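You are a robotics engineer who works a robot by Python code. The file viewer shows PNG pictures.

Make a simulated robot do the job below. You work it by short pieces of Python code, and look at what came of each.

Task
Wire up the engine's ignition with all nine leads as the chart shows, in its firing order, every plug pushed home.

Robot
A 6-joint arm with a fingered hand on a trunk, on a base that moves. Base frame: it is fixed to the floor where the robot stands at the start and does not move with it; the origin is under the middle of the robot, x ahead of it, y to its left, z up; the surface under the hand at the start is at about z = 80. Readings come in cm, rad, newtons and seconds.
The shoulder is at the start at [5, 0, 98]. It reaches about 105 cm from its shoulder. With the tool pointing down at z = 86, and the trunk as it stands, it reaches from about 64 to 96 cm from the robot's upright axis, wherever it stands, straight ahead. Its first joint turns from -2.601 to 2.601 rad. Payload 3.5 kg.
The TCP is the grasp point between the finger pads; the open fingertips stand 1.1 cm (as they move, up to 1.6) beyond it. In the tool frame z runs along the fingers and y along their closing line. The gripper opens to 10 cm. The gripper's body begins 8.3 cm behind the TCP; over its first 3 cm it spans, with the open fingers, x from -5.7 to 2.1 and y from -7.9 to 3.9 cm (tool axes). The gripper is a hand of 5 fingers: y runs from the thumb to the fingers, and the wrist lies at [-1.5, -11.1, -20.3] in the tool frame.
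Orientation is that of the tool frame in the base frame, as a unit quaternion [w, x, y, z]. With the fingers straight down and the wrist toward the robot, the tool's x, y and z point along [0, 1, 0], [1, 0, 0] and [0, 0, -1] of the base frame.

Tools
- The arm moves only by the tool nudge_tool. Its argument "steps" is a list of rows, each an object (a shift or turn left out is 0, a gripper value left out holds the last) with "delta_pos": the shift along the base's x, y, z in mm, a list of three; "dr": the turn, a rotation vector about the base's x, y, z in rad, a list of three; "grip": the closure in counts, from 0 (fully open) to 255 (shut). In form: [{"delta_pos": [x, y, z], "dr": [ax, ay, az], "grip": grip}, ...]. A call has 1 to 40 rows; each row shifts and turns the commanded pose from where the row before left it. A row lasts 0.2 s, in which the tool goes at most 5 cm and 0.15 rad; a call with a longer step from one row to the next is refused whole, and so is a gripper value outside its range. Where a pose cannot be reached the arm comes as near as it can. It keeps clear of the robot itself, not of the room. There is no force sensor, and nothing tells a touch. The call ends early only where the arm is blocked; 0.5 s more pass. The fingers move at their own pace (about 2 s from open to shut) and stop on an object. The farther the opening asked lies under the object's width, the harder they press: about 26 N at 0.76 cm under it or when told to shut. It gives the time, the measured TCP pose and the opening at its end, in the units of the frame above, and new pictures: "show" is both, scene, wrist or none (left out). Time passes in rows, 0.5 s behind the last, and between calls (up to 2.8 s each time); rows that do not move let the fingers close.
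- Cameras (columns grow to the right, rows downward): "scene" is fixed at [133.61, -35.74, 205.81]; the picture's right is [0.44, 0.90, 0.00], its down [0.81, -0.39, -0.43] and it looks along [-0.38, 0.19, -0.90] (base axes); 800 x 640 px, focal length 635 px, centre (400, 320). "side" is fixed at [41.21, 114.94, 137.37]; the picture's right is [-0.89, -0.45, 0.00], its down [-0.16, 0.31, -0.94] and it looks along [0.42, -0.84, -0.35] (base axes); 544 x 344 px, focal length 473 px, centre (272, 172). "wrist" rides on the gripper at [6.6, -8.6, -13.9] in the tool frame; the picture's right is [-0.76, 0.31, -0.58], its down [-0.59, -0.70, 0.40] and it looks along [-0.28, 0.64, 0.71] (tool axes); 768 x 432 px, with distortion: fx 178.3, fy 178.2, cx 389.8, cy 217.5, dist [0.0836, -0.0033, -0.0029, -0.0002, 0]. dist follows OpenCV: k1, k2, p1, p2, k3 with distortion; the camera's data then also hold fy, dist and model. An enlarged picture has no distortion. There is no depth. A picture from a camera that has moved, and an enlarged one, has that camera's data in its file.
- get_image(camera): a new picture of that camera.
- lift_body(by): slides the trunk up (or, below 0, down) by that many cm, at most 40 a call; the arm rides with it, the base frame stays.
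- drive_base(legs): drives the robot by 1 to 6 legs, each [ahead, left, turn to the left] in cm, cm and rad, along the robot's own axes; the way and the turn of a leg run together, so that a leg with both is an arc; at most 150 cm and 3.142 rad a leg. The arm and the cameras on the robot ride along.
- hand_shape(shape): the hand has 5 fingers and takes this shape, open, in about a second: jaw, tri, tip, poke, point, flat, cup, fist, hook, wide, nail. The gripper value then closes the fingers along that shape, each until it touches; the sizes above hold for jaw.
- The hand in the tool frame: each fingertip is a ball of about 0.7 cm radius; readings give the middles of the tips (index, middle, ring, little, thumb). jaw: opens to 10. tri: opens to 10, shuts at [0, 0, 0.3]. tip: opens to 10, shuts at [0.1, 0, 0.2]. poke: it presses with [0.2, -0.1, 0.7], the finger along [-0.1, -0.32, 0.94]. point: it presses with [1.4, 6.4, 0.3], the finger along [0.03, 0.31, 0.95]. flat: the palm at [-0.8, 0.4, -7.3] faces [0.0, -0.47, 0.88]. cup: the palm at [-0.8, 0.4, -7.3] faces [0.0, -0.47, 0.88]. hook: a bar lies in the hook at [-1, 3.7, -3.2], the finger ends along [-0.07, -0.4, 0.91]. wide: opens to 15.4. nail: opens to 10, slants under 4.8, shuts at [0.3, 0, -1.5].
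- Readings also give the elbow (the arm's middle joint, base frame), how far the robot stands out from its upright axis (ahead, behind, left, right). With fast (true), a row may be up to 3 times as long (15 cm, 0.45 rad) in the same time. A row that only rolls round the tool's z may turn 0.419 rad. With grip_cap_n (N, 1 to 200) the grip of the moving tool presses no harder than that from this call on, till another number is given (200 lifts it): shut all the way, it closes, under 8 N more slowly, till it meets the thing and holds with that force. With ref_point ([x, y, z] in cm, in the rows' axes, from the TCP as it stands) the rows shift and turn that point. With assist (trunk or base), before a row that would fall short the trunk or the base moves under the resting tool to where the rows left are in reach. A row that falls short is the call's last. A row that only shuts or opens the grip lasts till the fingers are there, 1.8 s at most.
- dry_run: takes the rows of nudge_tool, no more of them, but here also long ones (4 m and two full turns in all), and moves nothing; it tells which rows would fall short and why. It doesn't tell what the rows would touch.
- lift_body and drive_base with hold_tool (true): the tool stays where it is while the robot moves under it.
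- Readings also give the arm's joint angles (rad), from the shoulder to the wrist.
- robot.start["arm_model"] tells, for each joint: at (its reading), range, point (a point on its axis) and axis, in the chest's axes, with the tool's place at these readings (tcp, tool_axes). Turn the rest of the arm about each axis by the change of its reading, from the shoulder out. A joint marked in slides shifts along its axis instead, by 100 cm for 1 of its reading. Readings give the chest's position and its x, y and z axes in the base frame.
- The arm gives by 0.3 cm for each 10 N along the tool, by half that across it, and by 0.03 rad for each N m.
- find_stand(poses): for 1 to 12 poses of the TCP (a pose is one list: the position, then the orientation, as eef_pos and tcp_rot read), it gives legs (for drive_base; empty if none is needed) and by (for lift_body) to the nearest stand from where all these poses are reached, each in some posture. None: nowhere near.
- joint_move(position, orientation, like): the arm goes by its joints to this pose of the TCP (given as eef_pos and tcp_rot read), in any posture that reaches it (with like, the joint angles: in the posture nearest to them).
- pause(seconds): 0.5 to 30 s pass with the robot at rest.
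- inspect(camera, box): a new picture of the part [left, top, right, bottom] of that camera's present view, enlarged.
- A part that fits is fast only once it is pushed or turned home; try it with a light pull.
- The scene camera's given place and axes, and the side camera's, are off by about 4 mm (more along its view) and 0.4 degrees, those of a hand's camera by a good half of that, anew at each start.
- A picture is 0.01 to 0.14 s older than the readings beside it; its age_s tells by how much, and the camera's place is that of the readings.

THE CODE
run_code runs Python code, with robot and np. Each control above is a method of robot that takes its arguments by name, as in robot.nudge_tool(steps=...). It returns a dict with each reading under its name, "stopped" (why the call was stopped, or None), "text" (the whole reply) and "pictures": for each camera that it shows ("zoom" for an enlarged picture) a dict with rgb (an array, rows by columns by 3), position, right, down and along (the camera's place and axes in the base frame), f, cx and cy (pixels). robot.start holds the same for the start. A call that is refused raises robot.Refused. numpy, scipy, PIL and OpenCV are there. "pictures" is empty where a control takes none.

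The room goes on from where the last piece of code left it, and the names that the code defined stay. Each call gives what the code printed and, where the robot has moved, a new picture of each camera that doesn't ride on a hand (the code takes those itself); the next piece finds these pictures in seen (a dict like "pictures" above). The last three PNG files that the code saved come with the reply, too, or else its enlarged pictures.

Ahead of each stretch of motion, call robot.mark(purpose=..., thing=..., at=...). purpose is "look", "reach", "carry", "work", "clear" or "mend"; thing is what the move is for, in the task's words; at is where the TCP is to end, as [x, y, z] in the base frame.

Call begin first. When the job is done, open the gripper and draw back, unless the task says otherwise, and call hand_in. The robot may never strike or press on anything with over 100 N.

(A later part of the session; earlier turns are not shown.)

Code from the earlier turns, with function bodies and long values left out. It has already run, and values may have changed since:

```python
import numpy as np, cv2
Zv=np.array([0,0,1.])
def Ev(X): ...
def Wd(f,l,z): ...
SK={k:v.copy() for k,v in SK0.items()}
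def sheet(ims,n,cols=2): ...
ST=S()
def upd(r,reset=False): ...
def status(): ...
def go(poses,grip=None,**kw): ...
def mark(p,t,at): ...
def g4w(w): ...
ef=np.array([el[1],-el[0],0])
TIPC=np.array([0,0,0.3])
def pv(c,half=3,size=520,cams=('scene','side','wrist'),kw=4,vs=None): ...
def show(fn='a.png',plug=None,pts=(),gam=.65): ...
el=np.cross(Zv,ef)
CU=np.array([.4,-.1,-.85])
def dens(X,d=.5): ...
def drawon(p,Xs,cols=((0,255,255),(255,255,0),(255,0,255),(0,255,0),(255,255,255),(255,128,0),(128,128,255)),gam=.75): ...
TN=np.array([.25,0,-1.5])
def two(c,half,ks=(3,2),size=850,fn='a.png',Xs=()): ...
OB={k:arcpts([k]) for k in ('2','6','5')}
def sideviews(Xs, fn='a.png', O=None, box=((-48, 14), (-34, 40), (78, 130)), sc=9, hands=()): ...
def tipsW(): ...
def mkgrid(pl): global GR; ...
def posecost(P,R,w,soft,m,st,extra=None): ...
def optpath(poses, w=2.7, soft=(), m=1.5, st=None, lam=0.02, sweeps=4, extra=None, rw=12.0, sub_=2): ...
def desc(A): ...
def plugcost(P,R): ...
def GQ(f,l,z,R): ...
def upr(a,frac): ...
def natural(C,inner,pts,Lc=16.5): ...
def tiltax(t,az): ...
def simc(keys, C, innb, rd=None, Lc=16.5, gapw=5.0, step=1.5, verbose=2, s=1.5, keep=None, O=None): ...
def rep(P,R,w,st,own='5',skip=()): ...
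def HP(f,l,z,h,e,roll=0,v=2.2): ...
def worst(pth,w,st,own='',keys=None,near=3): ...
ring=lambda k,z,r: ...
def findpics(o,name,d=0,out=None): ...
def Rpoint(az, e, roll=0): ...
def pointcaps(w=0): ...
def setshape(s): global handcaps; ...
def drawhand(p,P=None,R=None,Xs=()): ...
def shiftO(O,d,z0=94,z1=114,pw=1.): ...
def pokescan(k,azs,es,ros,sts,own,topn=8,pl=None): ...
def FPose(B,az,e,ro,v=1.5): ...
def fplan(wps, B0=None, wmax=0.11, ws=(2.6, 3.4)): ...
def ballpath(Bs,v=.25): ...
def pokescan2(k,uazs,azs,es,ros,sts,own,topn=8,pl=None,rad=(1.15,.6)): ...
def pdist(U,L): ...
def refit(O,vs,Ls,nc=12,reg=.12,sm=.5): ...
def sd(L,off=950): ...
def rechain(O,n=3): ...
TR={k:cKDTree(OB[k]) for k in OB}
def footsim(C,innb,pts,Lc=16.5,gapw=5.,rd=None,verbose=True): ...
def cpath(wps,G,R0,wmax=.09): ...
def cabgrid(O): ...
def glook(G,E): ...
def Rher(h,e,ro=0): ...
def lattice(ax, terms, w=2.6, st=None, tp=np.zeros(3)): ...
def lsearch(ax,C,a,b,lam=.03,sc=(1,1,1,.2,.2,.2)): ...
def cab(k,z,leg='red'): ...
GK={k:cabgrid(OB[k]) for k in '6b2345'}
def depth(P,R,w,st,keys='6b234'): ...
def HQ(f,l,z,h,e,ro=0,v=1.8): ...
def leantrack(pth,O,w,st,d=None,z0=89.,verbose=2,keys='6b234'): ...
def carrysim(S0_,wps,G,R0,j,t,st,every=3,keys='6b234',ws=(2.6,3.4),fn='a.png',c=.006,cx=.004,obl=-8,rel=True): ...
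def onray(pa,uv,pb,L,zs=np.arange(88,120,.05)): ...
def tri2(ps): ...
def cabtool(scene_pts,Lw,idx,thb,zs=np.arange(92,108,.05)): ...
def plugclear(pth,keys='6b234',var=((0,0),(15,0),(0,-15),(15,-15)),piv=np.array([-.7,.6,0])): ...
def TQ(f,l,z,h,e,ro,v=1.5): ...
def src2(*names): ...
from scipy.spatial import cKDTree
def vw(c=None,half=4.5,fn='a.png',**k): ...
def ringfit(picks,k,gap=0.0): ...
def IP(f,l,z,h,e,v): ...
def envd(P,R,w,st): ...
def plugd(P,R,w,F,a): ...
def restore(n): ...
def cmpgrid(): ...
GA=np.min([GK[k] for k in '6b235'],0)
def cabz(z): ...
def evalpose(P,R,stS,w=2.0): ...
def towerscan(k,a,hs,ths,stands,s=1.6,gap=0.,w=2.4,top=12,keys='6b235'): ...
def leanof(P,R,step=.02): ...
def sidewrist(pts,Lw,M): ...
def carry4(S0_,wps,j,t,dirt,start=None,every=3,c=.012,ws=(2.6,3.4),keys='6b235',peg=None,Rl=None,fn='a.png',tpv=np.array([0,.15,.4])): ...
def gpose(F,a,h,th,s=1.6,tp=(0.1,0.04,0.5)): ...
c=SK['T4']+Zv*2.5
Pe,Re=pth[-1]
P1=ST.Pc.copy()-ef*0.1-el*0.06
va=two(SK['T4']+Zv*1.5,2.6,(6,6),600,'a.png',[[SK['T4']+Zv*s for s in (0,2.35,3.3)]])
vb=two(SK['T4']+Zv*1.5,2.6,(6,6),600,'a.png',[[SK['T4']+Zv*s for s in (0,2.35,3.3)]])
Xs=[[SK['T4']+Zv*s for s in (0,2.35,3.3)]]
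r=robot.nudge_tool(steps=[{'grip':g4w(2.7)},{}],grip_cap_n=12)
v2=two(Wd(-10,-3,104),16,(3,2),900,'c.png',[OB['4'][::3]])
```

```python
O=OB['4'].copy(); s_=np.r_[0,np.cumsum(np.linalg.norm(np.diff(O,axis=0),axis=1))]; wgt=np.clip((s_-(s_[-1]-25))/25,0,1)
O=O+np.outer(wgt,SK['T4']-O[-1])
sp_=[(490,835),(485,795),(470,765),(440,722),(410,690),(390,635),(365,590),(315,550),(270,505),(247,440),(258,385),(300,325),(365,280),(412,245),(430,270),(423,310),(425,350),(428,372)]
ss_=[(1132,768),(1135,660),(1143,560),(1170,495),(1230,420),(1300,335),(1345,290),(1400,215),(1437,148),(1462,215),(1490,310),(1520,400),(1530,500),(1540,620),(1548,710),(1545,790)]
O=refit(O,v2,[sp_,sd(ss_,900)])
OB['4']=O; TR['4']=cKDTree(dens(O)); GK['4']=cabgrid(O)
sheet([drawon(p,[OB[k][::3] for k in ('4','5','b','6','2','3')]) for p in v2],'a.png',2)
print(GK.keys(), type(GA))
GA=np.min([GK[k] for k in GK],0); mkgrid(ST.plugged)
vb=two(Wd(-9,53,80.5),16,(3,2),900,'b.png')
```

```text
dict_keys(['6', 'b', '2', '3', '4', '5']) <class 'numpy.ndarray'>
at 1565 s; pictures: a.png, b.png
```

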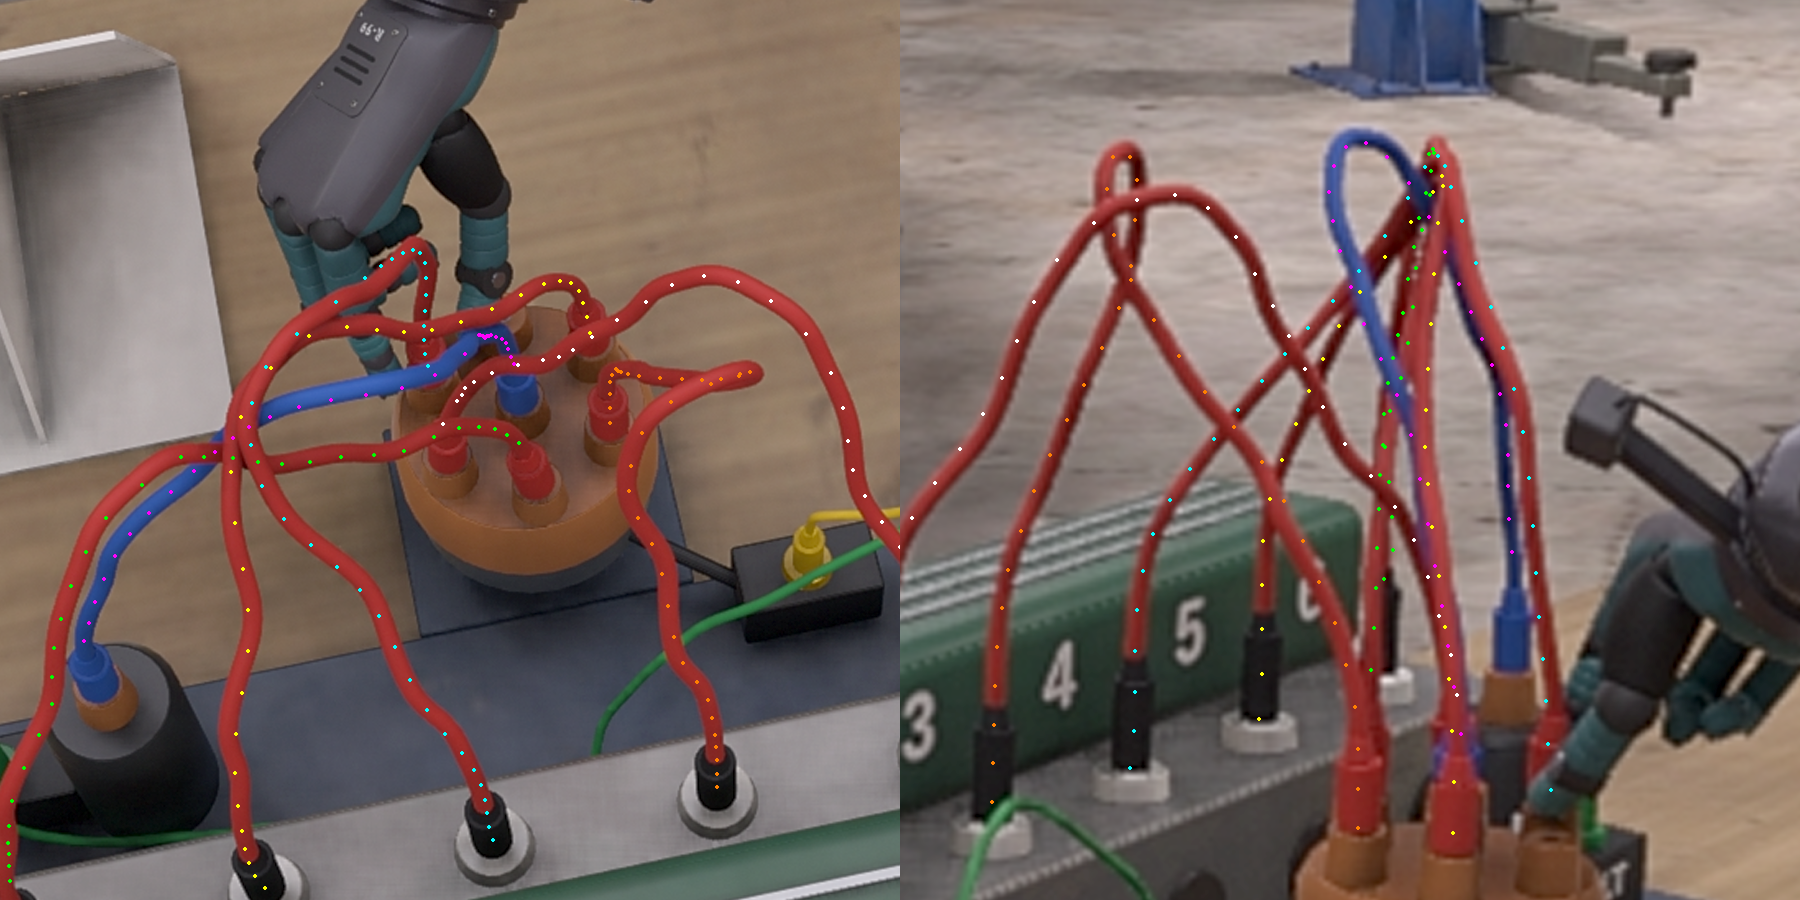

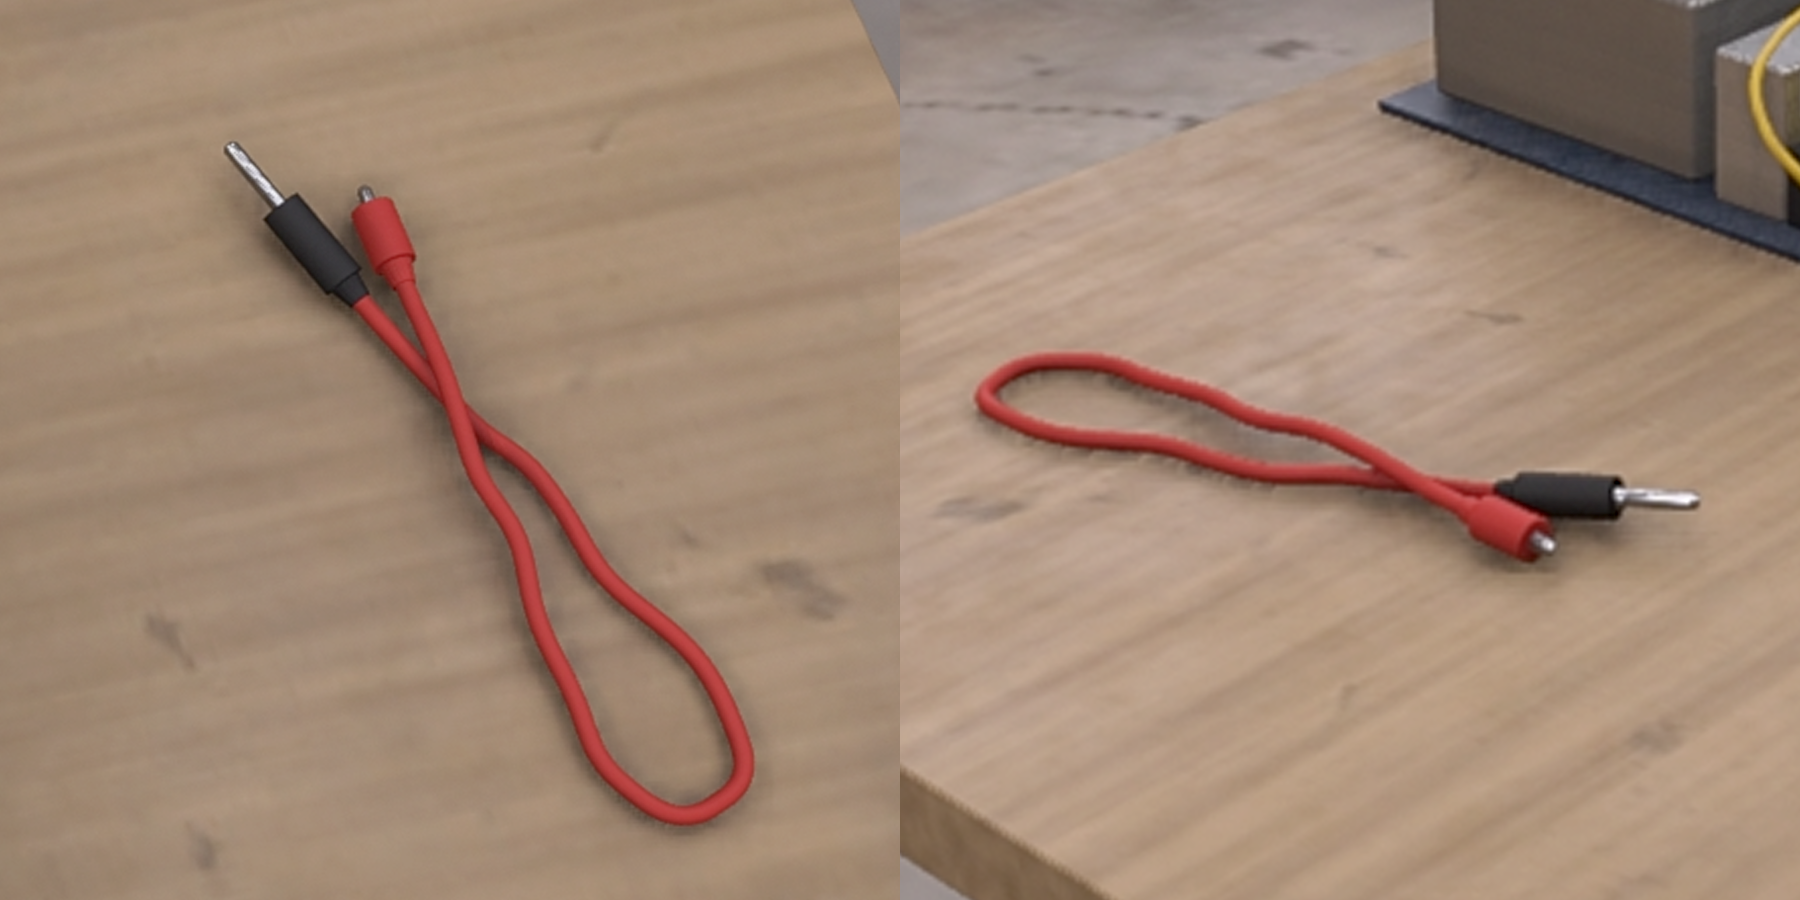

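```python
def hinfo(R):
    z=R[:,2]; y=R[:,1]; return 'z(az %4.0f el %3.0f) y(az %4.0f el %3.0f)'%(np.degrees(np.arctan2(z@el,z@ef)),np.degrees(np.arcsin(-z[2])),np.degrees(np.arctan2(y@el,y@ef)),np.degrees(np.arcsin(-y[2])))
for t,Pc,Rc,P_,R_ in ST.log:
    if 1395<t<1552: print('%.0f'%t,Ev(Pc)[0].round(1),hinfo(Rc))
```

```text
1396 [-17.2  -0.   94.4] z(az   10 el  68) y(az  -80 el  -0)
1399 [-20.   -0.5  98.9] z(az   10 el  68) y(az  -80 el  -0)
1402 [-17.5   1.2 118.3] z(az    4 el  76) y(az  -86 el   0)
1403 [-10.3  -3.3 118.5] z(az    4 el  76) y(az  -86 el  -0)
1407 [  2.2  -7.5 108. ] z(az   16 el  70) y(az -104 el  10)
1410 [ 3. -8. 99.] z(az   30 el  66) y(az  -94 el  14)
1412 [ 3.4 -8.  99.1] z(az   26 el  63) y(az  -94 el  14)
1413 [ 3.4 -8.  99.1] z(az   26 el  63) y(az  -94 el  14)
1416 [  2.8  -9.  105.5] z(az   47 el  71) y(az  -85 el  13)
1423 [ 3.9 -8.6 99.3] z(az   26 el  64) y(az  -92 el  13)
1424 [ 3.7 -8.9 99.2] z(az   26 el  64) y(az  -92 el  13)
1426 [ 3.7 -8.9 99.2] z(az   26 el  64) y(az  -92 el  13)
1427 [ 3.7 -8.9 99.2] z(az   26 el  64) y(az  -92 el  13)
1430 [  3.4  -8.9 102.2] z(az   30 el  65) y(az  -90 el  13)
1433 [ -1.2  -8.  115.8] z(az  104 el  69) y(az  -70 el  21)
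1438 [-16.7   3.5 111. ] z(az   83 el  68) y(az  -60 el  18)
1440 [-16.7   3.5 110.8] z(az   83 el  68) y(az  -60 el  18)
1443 [-18.9   5.1 103.4] z(az   21 el  66) y(az  -65 el  -2)
1444 [-19.    4.8 102.6] z(az   19 el  63) y(az  -65 el  -3)
1446 [-18.9   4.8 101.8] z(az   19 el  63) y(az  -65 el  -3)
1447 [-18.9   4.8 101.8] z(az   19 el  63) y(az  -65 el  -3)
1449 [-18.6   4.6  99.6] z(az   19 el  63) y(az  -65 el  -3)
1457 [-18.8   4.   97.6] z(az   40 el  64) y(az  -50 el   0)
1461 [-18.5   2.6  97.1] z(az    4 el  77) y(az -119 el   7)
1462 [-18.1   2.7  94.9] z(az    4 el  77) y(az -119 el   7)
1464 [-18.1   2.7  94.9] z(az    4 el  77) y(az -119 el   7)
1466 [-19.2   3.6  95.2] z(az  -26 el  48) y(az -117 el   1)
1469 [-19.    3.5  94.9] z(az  -29 el  41) y(az -117 el  -2)
1471 [-18.3   3.6  95.3] z(az  -29 el  41) y(az -117 el  -2)
1472 [-18.6   3.6  95.1] z(az  -29 el  41) y(az -117 el  -2)
1473 [-18.9   3.6  95.3] z(az  -29 el  41) y(az -117 el  -2)
1475 [-18.3   3.5  95.2] z(az  -29 el  41) y(az -117 el  -2)
1477 [-18.4   3.6  94.7] z(az  -29 el  41) y(az -117 el  -2)
1478 [-18.9   3.6  94.4] z(az  -29 el  41) y(az -117 el  -2)
1480 [-19.7   3.9  94.6] z(az  -27 el  60) y(az -117 el   0)
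1481 [-20.    4.2  94.4] z(az  -27 el  60) y(az -117 el  -0)
1482 [-20.    4.2  94.4] z(az  -27 el  60) y(az -117 el  -0)
1484 [-20.1   4.3  93.4] z(az  -27 el  60) y(az -117 el  -0)
1486 [-19.8   4.2  94.1] z(az  -27 el  60) y(az -117 el  -0)
1489 [-19.8   4.4  93.6] z(az  -27 el  60) y(az -117 el  -0)
1492 [-18.8   3.1  95.1] z(az   -1 el  70) y(az -105 el   5)
1492 [-18.7   3.2  95.1] z(az   -1 el  70) y(az -105 el   5)
1495 [-18.7   3.2  95.1] z(az   -1 el  70) y(az -105 el   5)
1496 [-19.1   3.5  95. ] z(az  -15 el  62) y(az -105 el  -0)
1498 [-19.1   4.   94.4] z(az  -15 el  62) y(az -105 el  -0)
1499 [-19.    4.1  93.9] z(az  -15 el  62) y(az -105 el  -0)
1500 [-19.    4.1  93.7] z(az  -15 el  62) y(az -105 el  -0)
1501 [-19.    4.1  94.9] z(az  -15 el  62) y(az -105 el  -0)
1501 [-19.    4.1  94.4] z(az  -15 el  62) y(az -105 el  -0)
1503 [-19.    4.1  94.4] z(az  -15 el  62) y(az -105 el  -0)
1506 [-23.5   5.  108. ] z(az    7 el  71) y(az  -98 el   5)
1510 [ -8.4   0.8 119. ] z(az   65 el  72) y(az  -95 el  17)
1512 [ -1.7   0.9 119. ] z(az   64 el  72) y(az  -95 el  17)
1515 [  1.2   0.5 107. ] z(az   72 el  73) y(az  -95 el  17)
1517 [  2.6   0.8 101. ] z(az   72 el  73) y(az  -95 el  17)
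1519 [  4.    0.9 100. ] z(az   37 el  81) y(az  -88 el   5)
1520 [ 4.6  1.  99.9] z(az   32 el  82) y(az  -88 el   4)
1522 [ 3.2  1.  99.5] z(az   90 el  83) y(az  -86 el   7)
1525 [ 3.2  1.  99.5] z(az   90 el  83) y(az  -86 el   7)
1526 [ 3.2  1.  99.5] z(az   90 el  83) y(az  -86 el   7)
1529 [  2.2   0.5 107. ] z(az   93 el  80) y(az  -84 el  10)
1533 [ -1.5  -1.1 121. ] z(az  103 el  71) y(az  -74 el  19)
1537 [-16.5  -0.6 118.8] z(az   93 el  77) y(az  -58 el  11)
1539 [-16.7  -0.6 118.9] z(az   93 el  78) y(az  -58 el  11)
1543 [-18.3  -2.7 106.2] z(az   87 el  78) y(az  -62 el  10)
1545 [-18.5  -2.7 105.5] z(az   87 el  78) y(az  -62 el  10)
1546 [-18.5  -2.7 104.9] z(az   87 el  78) y(az  -62 el  10)
1548 [-16.8  -3.7 104.9] z(az   87 el  78) y(az  -62 el  10)
1549 [-16.8  -3.7 104.9] z(az   87 el  78) y(az  -62 el  10)
1550 [-16.8  -3.7 104.9] z(az   87 el  78) y(az  -62 el  10)
at 1565 s; pictures: none, as the robot has not moved
```

```python
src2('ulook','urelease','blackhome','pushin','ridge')
for t,Pc,Rc,P_,R_ in ST.log:
    if 1255<t<1396: print('%.0f'%t,Ev(Pc)[0].round(1),hinfo(Rc))
```

```text
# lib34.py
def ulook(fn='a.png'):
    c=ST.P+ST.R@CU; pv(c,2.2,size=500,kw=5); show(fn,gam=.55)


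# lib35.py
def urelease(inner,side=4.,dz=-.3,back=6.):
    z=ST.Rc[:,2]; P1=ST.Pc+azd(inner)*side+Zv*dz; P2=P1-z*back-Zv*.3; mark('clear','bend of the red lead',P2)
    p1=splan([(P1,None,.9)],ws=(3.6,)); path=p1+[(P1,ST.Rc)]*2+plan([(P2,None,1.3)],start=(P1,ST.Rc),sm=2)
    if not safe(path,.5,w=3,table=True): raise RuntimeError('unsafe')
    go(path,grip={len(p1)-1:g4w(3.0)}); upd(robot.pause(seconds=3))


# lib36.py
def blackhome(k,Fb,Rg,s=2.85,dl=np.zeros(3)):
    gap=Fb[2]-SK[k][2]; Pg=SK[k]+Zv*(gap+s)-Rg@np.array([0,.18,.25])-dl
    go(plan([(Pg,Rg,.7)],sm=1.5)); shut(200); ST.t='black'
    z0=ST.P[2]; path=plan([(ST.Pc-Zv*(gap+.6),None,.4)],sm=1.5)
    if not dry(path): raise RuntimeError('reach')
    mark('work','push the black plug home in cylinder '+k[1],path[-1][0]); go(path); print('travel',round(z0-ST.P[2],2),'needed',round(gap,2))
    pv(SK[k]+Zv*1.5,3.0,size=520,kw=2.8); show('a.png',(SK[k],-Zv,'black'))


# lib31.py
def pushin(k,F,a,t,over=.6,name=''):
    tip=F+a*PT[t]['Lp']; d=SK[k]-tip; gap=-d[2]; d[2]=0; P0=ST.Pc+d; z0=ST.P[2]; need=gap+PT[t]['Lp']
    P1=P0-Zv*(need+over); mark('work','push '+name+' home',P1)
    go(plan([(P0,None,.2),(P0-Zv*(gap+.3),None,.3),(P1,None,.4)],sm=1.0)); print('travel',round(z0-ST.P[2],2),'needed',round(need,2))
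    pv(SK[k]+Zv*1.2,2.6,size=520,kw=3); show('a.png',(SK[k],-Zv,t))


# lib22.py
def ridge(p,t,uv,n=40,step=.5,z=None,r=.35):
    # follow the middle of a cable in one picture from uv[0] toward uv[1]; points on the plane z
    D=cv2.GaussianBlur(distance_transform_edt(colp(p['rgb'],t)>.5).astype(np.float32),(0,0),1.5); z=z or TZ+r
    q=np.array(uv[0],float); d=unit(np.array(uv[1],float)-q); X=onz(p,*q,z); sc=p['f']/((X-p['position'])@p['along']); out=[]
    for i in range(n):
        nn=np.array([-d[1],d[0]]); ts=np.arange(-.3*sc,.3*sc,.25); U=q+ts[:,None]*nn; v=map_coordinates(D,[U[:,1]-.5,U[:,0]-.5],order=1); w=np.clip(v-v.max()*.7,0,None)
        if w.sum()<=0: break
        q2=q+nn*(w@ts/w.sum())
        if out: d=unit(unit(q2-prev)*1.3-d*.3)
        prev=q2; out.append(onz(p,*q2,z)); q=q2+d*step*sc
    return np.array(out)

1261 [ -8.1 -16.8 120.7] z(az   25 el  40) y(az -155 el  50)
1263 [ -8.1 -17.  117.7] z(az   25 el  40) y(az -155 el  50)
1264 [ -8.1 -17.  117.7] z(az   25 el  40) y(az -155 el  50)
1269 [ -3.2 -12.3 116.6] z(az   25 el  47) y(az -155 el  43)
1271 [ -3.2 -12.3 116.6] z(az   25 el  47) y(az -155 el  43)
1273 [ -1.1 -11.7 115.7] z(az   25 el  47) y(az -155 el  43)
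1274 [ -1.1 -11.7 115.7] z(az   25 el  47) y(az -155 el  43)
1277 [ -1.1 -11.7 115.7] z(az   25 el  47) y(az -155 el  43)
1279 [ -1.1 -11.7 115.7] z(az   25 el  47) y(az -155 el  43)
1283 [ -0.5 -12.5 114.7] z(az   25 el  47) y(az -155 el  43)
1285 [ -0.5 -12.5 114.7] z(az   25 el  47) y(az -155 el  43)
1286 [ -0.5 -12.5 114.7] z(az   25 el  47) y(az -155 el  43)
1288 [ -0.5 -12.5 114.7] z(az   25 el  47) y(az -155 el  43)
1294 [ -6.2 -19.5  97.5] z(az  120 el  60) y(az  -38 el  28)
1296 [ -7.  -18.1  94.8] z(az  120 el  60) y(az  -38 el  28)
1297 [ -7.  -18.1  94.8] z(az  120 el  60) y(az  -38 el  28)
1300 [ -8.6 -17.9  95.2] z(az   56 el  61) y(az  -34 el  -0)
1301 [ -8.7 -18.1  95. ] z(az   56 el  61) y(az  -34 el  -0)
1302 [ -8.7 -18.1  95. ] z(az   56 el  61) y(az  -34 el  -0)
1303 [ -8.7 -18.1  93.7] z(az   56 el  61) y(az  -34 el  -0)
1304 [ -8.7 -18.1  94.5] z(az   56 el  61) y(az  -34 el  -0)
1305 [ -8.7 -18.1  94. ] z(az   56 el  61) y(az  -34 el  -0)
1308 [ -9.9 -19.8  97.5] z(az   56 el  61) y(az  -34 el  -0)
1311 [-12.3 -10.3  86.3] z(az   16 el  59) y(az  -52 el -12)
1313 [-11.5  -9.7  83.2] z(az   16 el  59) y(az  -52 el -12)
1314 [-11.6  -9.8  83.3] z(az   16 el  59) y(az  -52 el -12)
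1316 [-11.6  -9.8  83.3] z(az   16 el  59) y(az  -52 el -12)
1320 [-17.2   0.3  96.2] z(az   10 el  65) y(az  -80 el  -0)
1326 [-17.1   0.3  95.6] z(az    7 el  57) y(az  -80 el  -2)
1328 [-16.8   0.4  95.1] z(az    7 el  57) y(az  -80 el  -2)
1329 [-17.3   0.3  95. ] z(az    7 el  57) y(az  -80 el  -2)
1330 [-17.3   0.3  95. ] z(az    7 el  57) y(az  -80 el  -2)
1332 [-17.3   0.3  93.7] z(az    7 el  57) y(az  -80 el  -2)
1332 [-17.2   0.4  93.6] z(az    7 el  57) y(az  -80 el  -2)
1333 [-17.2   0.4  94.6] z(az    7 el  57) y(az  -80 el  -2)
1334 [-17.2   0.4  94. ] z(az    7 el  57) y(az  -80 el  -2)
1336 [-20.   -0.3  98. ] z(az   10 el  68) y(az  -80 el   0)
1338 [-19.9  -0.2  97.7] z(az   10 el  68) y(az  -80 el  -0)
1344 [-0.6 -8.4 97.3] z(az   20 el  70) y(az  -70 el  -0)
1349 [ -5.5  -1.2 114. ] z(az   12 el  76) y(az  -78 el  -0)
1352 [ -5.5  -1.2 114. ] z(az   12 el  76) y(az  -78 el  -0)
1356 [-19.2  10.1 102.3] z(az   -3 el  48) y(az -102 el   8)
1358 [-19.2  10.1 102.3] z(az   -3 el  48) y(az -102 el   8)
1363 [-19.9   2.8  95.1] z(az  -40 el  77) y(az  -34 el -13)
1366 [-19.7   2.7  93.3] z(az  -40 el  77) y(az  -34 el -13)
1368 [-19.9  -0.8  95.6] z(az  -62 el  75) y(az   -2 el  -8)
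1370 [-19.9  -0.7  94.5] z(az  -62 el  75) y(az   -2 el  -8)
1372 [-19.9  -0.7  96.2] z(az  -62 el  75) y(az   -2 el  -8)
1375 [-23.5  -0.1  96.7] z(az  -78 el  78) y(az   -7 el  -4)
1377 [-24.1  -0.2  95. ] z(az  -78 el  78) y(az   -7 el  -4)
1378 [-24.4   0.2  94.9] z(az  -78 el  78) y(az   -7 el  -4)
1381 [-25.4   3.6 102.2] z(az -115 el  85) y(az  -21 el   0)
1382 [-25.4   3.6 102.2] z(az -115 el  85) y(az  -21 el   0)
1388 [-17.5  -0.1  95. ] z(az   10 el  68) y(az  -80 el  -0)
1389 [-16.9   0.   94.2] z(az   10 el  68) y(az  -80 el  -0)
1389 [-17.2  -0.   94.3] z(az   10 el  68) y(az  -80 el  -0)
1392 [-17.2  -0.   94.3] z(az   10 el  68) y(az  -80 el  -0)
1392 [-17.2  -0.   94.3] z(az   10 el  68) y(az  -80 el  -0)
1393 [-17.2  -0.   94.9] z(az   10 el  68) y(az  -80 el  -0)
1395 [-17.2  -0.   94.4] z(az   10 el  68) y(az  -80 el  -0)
at 1565 s; pictures: none, as the robot has not moved
```

```python
idx=[i for i,(t,Pc,Rc,P_,R_) in enumerate(ST.log) if t>560 and Pc[2]<80.6]
print([round(ST.log[i][0]) for i in idx])
for t,Pc,Rc,P_,R_ in ST.log:
    if 1085<t<1200: print('%.0f'%t,Ev(Pc)[0].round(1),hinfo(Rc))
print(CU,TN,TIPC)
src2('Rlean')
```

```text
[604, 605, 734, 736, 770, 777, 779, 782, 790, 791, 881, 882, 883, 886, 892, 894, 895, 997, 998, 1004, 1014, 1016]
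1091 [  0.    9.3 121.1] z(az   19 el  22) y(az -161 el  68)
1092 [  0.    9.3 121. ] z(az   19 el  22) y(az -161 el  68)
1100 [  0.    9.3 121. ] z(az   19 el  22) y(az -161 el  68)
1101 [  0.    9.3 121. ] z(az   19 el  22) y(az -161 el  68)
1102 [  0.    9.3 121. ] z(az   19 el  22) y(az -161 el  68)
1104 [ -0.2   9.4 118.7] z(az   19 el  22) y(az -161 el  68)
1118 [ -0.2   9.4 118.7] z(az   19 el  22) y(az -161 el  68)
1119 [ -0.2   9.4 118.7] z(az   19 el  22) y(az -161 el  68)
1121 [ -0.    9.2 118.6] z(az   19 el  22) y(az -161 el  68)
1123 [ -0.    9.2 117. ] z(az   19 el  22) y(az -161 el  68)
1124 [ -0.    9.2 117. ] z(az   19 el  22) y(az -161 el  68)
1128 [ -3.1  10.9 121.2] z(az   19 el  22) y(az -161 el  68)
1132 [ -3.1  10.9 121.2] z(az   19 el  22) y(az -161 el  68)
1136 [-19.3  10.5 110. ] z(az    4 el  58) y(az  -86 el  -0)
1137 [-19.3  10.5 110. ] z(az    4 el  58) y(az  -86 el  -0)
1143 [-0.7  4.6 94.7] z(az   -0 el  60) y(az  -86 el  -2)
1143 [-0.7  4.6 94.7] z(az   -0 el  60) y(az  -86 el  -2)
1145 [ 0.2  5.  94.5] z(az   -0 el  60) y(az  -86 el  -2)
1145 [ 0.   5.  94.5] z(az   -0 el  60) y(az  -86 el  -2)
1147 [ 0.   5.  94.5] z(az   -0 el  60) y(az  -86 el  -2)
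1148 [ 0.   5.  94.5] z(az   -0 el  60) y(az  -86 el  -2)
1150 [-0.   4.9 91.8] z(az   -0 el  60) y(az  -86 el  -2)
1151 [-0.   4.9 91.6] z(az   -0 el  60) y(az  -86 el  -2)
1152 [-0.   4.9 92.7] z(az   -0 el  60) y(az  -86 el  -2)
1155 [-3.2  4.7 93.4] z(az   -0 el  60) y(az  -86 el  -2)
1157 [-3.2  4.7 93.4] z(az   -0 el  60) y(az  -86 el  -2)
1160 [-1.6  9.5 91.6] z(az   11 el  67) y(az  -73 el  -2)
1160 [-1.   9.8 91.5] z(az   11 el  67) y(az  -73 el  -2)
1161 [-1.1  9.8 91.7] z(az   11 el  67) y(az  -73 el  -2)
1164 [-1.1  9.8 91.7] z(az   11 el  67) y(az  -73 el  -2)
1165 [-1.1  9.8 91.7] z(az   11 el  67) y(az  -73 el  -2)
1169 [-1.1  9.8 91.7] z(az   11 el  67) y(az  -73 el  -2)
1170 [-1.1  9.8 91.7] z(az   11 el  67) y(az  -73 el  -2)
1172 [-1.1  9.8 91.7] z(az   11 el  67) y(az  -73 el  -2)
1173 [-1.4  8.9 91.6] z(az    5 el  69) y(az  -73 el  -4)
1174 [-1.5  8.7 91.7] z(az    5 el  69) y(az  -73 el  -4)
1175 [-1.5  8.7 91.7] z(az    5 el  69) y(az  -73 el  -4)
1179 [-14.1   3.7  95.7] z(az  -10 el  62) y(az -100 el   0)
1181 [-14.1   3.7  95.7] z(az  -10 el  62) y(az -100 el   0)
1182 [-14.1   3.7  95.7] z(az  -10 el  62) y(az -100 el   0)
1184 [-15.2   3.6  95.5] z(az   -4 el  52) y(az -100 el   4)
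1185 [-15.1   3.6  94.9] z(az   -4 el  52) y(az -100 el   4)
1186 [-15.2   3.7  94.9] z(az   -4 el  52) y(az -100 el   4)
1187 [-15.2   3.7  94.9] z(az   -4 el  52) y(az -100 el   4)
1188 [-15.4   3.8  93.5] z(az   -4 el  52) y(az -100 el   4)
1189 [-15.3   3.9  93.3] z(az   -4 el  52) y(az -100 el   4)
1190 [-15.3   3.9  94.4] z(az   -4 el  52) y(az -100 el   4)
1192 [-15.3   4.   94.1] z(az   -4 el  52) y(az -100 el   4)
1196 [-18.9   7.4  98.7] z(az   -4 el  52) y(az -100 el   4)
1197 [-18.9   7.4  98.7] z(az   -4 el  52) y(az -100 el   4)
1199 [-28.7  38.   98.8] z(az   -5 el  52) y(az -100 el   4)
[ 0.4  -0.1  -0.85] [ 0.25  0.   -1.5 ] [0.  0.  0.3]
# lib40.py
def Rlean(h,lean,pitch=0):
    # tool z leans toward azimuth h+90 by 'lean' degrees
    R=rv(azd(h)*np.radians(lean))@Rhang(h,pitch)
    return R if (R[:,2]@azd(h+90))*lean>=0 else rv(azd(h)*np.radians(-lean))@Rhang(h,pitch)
at 1565 s; pictures: none, as the robot has not moved
```

```python
for t,Pc,Rc,P_,R_ in ST.log:
    if 596<t<668 or 1005<t<1092: print('%.0f'%t,Ev(Pc)[0].round(1),hinfo(Rc))
```

```text
599 [-14.4  46.3  85.2] z(az -108 el  88) y(az -107 el  -2)
600 [-14.4  46.3  85.2] z(az -108 el  88) y(az -107 el  -2)
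603 [-14.5  46.3  80.7] z(az -107 el  88) y(az -107 el  -2)
604 [-14.4  46.4  79. ] z(az -107 el  88) y(az -107 el  -2)
605 [-14.4  46.4  79. ] z(az -107 el  88) y(az -107 el  -2)
606 [-14.4  46.4  82.2] z(az -107 el  88) y(az -107 el  -2)
614 [-18.5  28.9 120.9] z(az   62 el  -0) y(az   83 el  90)
620 [-18.5  28.9 120.9] z(az   62 el  -0) y(az   83 el  90)
626 [  0.5  12.1 120.5] z(az    6 el  -2) y(az  -40 el  87)
631 [  0.5  12.1 120.5] z(az    6 el  -2) y(az  -40 el  87)
633 [  1.5  11.4 119.7] z(az    6 el  -2) y(az  -37 el  87)
637 [  1.5  11.4 119.7] z(az    6 el  -2) y(az  -37 el  87)
640 [  1.2  10.3 117.6] z(az    6 el  -2) y(az  -37 el  87)
645 [ -4.1   5.7 116.9] z(az    6 el  -2) y(az  -37 el  87)
648 [ -4.1   5.7 116.9] z(az    6 el  -2) y(az  -37 el  87)
652 [ -7.1  19.  106. ] z(az  -30 el  59) y(az -120 el   0)
653 [ -7.1  19.  106. ] z(az  -30 el  59) y(az -120 el   0)
656 [-2.  14.1 95.8] z(az  -30 el  59) y(az -120 el   0)
657 [-0.  13.4 94.9] z(az  -30 el  59) y(az -120 el  -0)
659 [-0.  13.4 94.9] z(az  -30 el  59) y(az -120 el  -0)
662 [-0.  13.4 92.4] z(az  -30 el  59) y(az -120 el   0)
663 [-0.  13.4 93.9] z(az  -30 el  59) y(az -120 el   0)
666 [-0.  13.4 94.5] z(az  -30 el  59) y(az -120 el   0)
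668 [-0.  13.4 94.5] z(az  -30 el  59) y(az -120 el   0)
1007 [-25.6  24.   89.8] z(az  -20 el  88) y(az  -20 el  -2)
1009 [-43.   28.5  89.6] z(az  -23 el  88) y(az  -20 el  -2)
1013 [-36.3   3.2  83. ] z(az   42 el  88) y(az   42 el  -2)
1014 [-36.4   3.2  80.4] z(az   42 el  88) y(az   42 el  -2)
1016 [-36.4   3.2  80.4] z(az   42 el  88) y(az   42 el  -2)
1021 [-34.5   4.7  99.4] z(az -124 el  35) y(az   56 el  55)
1022 [-34.5   4.7  99.4] z(az -124 el  35) y(az   56 el  55)
1026 [-32.8   7.3 105.9] z(az -137 el  34) y(az   43 el  56)
1028 [-32.8   7.3 105.9] z(az -137 el  34) y(az   43 el  56)
1032 [-27.9  14.3 107.3] z(az -146 el  35) y(az   34 el  55)
1034 [-27.9  14.3 107.3] z(az -146 el  35) y(az   34 el  55)
1039 [-40.1  10.1 109.2] z(az -178 el  38) y(az    2 el  52)
1040 [-40.1  10.1 109.2] z(az -178 el  38) y(az    2 el  52)
1046 [-40.3  24.3 109.6] z(az  128 el  24) y(az  -52 el  66)
1047 [-40.3  24.3 109.6] z(az  128 el  24) y(az  -52 el  66)
1051 [-29.8  21.6 107. ] z(az  130 el  24) y(az  -50 el  66)
1052 [-29.8  21.6 107. ] z(az  130 el  24) y(az  -50 el  66)
1055 [-27.3  21.4 104.2] z(az  126 el  22) y(az  -54 el  68)
1056 [-27.3  21.4 104.2] z(az  126 el  22) y(az  -54 el  68)
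1061 [-34.5  26.7 115.6] z(az  100 el  22) y(az  -80 el  68)
1063 [-22.1  44.7 115.7] z(az  100 el  22) y(az  -80 el  68)
1065 [-22.1  44.6 115.7] z(az  100 el  22) y(az  -80 el  68)
1079 [-22.1  44.6 115.7] z(az  100 el  22) y(az  -80 el  68)
1080 [-22.1  44.6 115.7] z(az  100 el  22) y(az  -80 el  68)
1081 [-22.1  44.6 115.7] z(az  100 el  22) y(az  -80 el  68)
1082 [-22.1  44.6 115.7] z(az  100 el  22) y(az  -80 el  68)
1091 [  0.    9.3 121.1] z(az   19 el  22) y(az -161 el  68)
1092 [  0.    9.3 121. ] z(az   19 el  22) y(az -161 el  68)
at 1565 s; pictures: none, as the robot has not moved
```

```python
for t,Pc,Rc,P_,R_ in ST.log:
    if 667<t<730: print('%.0f'%t,Ev(Pc)[0].round(1),hinfo(Rc))
for k in ('MP','MC','DP','LT','C1'): print(k,Ev(SK[k])[0].round(1))
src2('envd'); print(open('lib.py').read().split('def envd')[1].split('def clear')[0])
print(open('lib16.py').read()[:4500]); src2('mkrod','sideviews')
```

```text
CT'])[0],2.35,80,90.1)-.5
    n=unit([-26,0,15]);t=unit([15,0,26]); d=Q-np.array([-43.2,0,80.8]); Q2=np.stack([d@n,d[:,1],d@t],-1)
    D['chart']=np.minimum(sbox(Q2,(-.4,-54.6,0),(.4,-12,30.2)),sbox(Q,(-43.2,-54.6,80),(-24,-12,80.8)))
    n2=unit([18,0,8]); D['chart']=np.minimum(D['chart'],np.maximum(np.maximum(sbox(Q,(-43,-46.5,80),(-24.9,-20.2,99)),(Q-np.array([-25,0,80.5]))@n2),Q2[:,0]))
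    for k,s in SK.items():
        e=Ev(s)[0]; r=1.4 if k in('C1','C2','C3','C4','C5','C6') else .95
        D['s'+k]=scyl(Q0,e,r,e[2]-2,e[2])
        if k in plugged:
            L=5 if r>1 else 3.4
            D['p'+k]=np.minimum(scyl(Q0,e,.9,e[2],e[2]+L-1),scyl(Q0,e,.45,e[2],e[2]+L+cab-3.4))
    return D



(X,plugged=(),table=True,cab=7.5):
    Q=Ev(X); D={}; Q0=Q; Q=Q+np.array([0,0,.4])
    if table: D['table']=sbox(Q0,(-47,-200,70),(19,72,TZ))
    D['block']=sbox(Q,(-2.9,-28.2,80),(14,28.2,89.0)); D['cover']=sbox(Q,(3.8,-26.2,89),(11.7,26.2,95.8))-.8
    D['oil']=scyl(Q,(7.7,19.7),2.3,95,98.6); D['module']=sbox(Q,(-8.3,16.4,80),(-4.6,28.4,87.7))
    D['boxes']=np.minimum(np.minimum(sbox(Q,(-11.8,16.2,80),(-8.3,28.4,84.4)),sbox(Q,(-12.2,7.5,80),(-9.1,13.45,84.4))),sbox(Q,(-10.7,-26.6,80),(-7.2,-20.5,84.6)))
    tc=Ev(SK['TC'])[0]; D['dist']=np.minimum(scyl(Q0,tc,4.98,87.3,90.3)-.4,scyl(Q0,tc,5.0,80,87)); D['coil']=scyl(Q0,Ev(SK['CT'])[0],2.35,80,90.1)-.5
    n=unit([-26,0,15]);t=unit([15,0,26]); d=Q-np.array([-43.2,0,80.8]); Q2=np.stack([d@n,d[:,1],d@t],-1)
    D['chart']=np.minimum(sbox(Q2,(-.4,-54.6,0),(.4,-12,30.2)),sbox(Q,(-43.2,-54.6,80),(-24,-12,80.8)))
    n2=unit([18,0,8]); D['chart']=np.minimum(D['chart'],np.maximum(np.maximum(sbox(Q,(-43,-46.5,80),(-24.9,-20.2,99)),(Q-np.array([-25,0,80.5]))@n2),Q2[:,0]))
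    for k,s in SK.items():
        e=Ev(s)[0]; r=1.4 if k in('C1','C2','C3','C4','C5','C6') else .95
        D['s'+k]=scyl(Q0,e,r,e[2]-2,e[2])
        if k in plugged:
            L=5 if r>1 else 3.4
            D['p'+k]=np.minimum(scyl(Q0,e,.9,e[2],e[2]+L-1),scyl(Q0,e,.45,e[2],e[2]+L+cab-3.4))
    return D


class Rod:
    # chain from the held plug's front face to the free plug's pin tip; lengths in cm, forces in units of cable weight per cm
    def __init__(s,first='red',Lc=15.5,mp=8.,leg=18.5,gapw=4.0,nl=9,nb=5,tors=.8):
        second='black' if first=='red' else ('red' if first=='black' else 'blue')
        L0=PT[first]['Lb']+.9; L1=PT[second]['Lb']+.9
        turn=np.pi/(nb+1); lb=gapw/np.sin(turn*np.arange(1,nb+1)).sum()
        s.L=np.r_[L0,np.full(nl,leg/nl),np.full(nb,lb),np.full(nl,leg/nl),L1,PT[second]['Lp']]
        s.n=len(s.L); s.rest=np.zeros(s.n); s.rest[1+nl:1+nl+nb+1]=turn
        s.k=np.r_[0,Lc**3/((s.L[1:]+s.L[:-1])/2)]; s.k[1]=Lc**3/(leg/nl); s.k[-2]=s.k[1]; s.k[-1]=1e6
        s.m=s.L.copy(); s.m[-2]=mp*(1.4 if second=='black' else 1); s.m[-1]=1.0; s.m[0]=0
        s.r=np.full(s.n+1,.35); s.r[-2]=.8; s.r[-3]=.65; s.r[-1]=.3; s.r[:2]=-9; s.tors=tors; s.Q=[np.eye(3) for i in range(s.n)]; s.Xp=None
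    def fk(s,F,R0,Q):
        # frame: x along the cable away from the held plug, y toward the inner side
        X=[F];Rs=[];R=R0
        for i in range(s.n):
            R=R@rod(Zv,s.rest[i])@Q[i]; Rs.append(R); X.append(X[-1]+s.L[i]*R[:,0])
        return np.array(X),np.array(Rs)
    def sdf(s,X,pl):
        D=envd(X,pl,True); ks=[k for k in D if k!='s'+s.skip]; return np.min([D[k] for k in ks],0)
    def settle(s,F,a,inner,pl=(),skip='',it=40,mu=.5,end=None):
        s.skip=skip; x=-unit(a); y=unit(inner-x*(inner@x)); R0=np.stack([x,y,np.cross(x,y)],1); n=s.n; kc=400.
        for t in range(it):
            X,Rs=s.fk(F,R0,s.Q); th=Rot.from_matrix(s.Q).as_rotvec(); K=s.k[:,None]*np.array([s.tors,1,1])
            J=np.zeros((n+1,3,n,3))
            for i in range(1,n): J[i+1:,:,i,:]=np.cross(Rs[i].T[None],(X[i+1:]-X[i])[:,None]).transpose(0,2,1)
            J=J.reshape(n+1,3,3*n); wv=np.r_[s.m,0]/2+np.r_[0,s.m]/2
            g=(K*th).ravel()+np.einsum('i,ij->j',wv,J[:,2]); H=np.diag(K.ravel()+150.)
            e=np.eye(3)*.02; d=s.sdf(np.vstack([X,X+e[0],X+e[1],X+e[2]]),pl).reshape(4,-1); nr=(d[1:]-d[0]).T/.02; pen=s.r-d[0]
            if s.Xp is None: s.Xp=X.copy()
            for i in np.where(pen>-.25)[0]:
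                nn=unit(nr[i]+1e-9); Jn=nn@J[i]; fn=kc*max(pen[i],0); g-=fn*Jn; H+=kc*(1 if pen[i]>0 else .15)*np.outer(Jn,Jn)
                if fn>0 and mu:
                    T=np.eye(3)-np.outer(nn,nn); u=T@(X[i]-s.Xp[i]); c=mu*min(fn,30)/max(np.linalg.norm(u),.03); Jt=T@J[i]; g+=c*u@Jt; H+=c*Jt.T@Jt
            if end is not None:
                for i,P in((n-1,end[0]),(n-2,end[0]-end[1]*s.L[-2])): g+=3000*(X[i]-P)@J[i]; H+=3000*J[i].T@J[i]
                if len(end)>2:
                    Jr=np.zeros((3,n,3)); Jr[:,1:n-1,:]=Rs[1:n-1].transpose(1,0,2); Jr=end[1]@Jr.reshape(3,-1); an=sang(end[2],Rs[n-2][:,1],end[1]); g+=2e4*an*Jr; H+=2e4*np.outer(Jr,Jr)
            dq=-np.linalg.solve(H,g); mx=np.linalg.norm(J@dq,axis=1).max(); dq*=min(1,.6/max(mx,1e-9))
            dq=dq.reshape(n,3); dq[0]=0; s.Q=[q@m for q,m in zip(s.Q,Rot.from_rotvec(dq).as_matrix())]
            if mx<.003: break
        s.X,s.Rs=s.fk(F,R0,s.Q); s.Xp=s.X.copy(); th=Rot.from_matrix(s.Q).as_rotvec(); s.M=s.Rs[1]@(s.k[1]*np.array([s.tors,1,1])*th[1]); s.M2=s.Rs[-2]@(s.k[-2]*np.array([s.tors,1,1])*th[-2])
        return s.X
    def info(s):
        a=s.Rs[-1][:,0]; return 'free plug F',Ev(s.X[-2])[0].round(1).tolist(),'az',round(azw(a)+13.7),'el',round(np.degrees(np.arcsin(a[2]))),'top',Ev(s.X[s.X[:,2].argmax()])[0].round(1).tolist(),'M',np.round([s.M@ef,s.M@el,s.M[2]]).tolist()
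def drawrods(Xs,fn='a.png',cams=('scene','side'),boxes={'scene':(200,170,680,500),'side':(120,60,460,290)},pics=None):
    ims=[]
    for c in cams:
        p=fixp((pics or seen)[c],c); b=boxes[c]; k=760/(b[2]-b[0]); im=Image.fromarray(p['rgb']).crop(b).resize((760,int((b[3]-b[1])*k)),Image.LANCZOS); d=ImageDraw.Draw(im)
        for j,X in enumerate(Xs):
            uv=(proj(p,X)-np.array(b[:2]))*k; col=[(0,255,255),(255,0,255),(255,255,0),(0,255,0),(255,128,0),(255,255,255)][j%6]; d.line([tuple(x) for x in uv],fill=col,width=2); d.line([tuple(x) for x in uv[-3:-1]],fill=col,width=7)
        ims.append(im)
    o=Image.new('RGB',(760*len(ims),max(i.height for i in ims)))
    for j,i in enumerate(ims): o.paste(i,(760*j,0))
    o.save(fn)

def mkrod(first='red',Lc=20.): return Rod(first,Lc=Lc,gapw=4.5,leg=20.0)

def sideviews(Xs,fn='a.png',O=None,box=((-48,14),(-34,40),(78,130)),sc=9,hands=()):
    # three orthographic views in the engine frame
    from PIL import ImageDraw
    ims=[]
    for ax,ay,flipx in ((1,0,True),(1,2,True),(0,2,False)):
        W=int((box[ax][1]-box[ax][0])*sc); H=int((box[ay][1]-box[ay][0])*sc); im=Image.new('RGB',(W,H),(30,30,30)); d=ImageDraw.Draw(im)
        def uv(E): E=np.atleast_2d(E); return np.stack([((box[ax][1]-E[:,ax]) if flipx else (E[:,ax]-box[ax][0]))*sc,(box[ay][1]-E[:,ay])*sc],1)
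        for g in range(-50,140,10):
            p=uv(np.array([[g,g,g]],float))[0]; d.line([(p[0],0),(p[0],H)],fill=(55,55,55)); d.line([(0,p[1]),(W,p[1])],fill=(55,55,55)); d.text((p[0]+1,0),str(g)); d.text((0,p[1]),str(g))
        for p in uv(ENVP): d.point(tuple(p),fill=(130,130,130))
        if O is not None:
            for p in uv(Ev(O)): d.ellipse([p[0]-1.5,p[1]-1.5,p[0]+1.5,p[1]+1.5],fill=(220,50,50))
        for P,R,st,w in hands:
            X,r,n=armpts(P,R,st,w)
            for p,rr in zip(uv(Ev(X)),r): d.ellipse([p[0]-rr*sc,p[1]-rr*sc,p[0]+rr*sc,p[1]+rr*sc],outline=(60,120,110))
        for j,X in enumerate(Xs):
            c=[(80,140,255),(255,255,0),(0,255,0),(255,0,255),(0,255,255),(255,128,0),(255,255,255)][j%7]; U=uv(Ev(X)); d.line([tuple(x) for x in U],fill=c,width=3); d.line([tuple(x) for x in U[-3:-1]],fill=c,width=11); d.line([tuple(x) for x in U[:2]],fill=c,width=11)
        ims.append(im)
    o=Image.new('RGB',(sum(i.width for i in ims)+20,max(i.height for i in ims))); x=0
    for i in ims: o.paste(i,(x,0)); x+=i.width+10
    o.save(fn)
at 1565 s; pictures: none, as the robot has not moved
```

```python
for t,Pc,Rc,P_,R_ in ST.log:
    if 667<t<730: print('%.0f'%t,Ev(Pc)[0].round(1),hinfo(Rc))
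for k in ('MP','MC','DP','LT','C1'): print(k,Ev(SK[k])[0].round(1))
OA=np.vstack([dens(OB[k]) for k in '6b2345'])
keep=[]
for az in (-90,-115,-135,-160,180,150):
    S_=Sim('C1',az,OA)
    for _ in range(5): S_.step(it=30)
    print(az,*S_.info()); keep.append(S_.X.copy())
sideviews(keep,'a.png',OA[::4],box=((-30,18),(-14,40),(79,122)),sc=11)
vv=two(Wd(-6,20,88),12,(3,2),800,'b.png')
```

```text
668 [-0.  13.4 94.5] z(az  -30 el  59) y(az -120 el   0)
668 [-0.2 13.2 94.5] z(az  -30 el  59) y(az -120 el   0)
671 [-0.2 13.2 94.5] z(az  -30 el  59) y(az -120 el   0)
672 [-0.2 13.2 94.5] z(az  -30 el  59) y(az -120 el   0)
674 [-0.1 13.2 92. ] z(az  -30 el  59) y(az -120 el   0)
676 [ 0.1 13.4 91.8] z(az  -30 el  59) y(az -120 el   0)
676 [ 0.2 13.4 91.5] z(az  -30 el  59) y(az -120 el   0)
678 [-0.  13.3 92.6] z(az  -30 el  59) y(az -120 el   0)
680 [-2.3 14.6 94.5] z(az  -30 el  59) y(az -120 el   0)
683 [-2.3  8.6 93. ] z(az   32 el  56) y(az  -62 el   2)
685 [-2.3  8.6 93.1] z(az   32 el  56) y(az  -62 el   3)
686 [-0.6  9.6 91.4] z(az   35 el  53) y(az  -60 el   3)
688 [-0.6  9.6 91.4] z(az   35 el  53) y(az  -60 el   3)
689 [-0.6  9.6 91.4] z(az   35 el  53) y(az  -60 el   3)
691 [-0.6  9.6 91.4] z(az   35 el  53) y(az  -60 el   3)
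696 [-14.9  -3.3  96.5] z(az   -5 el  62) y(az  -95 el  -0)
699 [-14.9  -3.3  96.5] z(az   -5 el  62) y(az  -95 el   0)
706 [-14.2  -3.   95.5] z(az    9 el  61) y(az  -95 el   7)
708 [-14.2  -3.   95.5] z(az    9 el  61) y(az  -95 el   7)
710 [-14.2  -2.8  94.8] z(az    9 el  61) y(az  -95 el   7)
712 [-15.   -2.9  94.4] z(az    9 el  61) y(az  -95 el   7)
713 [-15.5  -2.9  94.5] z(az    9 el  61) y(az  -95 el   7)
715 [-15.5  -2.7  93.5] z(az    9 el  61) y(az  -95 el   7)
716 [-15.6  -2.6  93.3] z(az    9 el  61) y(az  -95 el   7)
717 [-15.5  -2.8  94.4] z(az    9 el  61) y(az  -95 el   7)
717 [-15.5  -2.8  94.7] z(az    9 el  61) y(az  -95 el   7)
720 [-18.7  -2.5  97.5] z(az    9 el  61) y(az  -95 el   7)
727 [-14.6  38.1  97.6] z(az    9 el  61) y(az  -95 el   7)
728 [-14.6  38.1  97.6] z(az    9 el  61) y(az  -95 el   7)
MP [-10.   25.5  84.7]
MC [-10.   19.4  84.7]
DP [-10.7  10.5  84.7]
LT [ -9.  -23.6  84.7]
C1 [ 0.  22.  89.9]
-90 tip [ 0.  17.  88.6] tilt 8 az -90 top [  0.  16. 114.] env 21@[ 0. 17. 89.]
-115 tip [-2.1 17.5 88.6] tilt 8 az -115 top [ -3.  16. 114.] env 21@[-2. 17. 89.]
-135 tip [-3.  18.6 88.1] tilt 12 az -141 top [ -5.  17. 113.] env 19@[-3. 19. 89.]
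-160 tip [-3.1 20.9 85.9] tilt 24 az -160 top [-10.  18. 110.] env 6@[-4. 21. 88.]
180 tip [-3.1 22.  85.9] tilt 25 az 180 top [-11.  22. 110.] env 5@[-4. 22. 88.]
150 tip [-3.2 23.7 85.9] tilt 23 az 149 top [ -9.  27. 110.] env 6@[-4. 24. 88.]
at 1565 s; pictures: a.png, b.png
```

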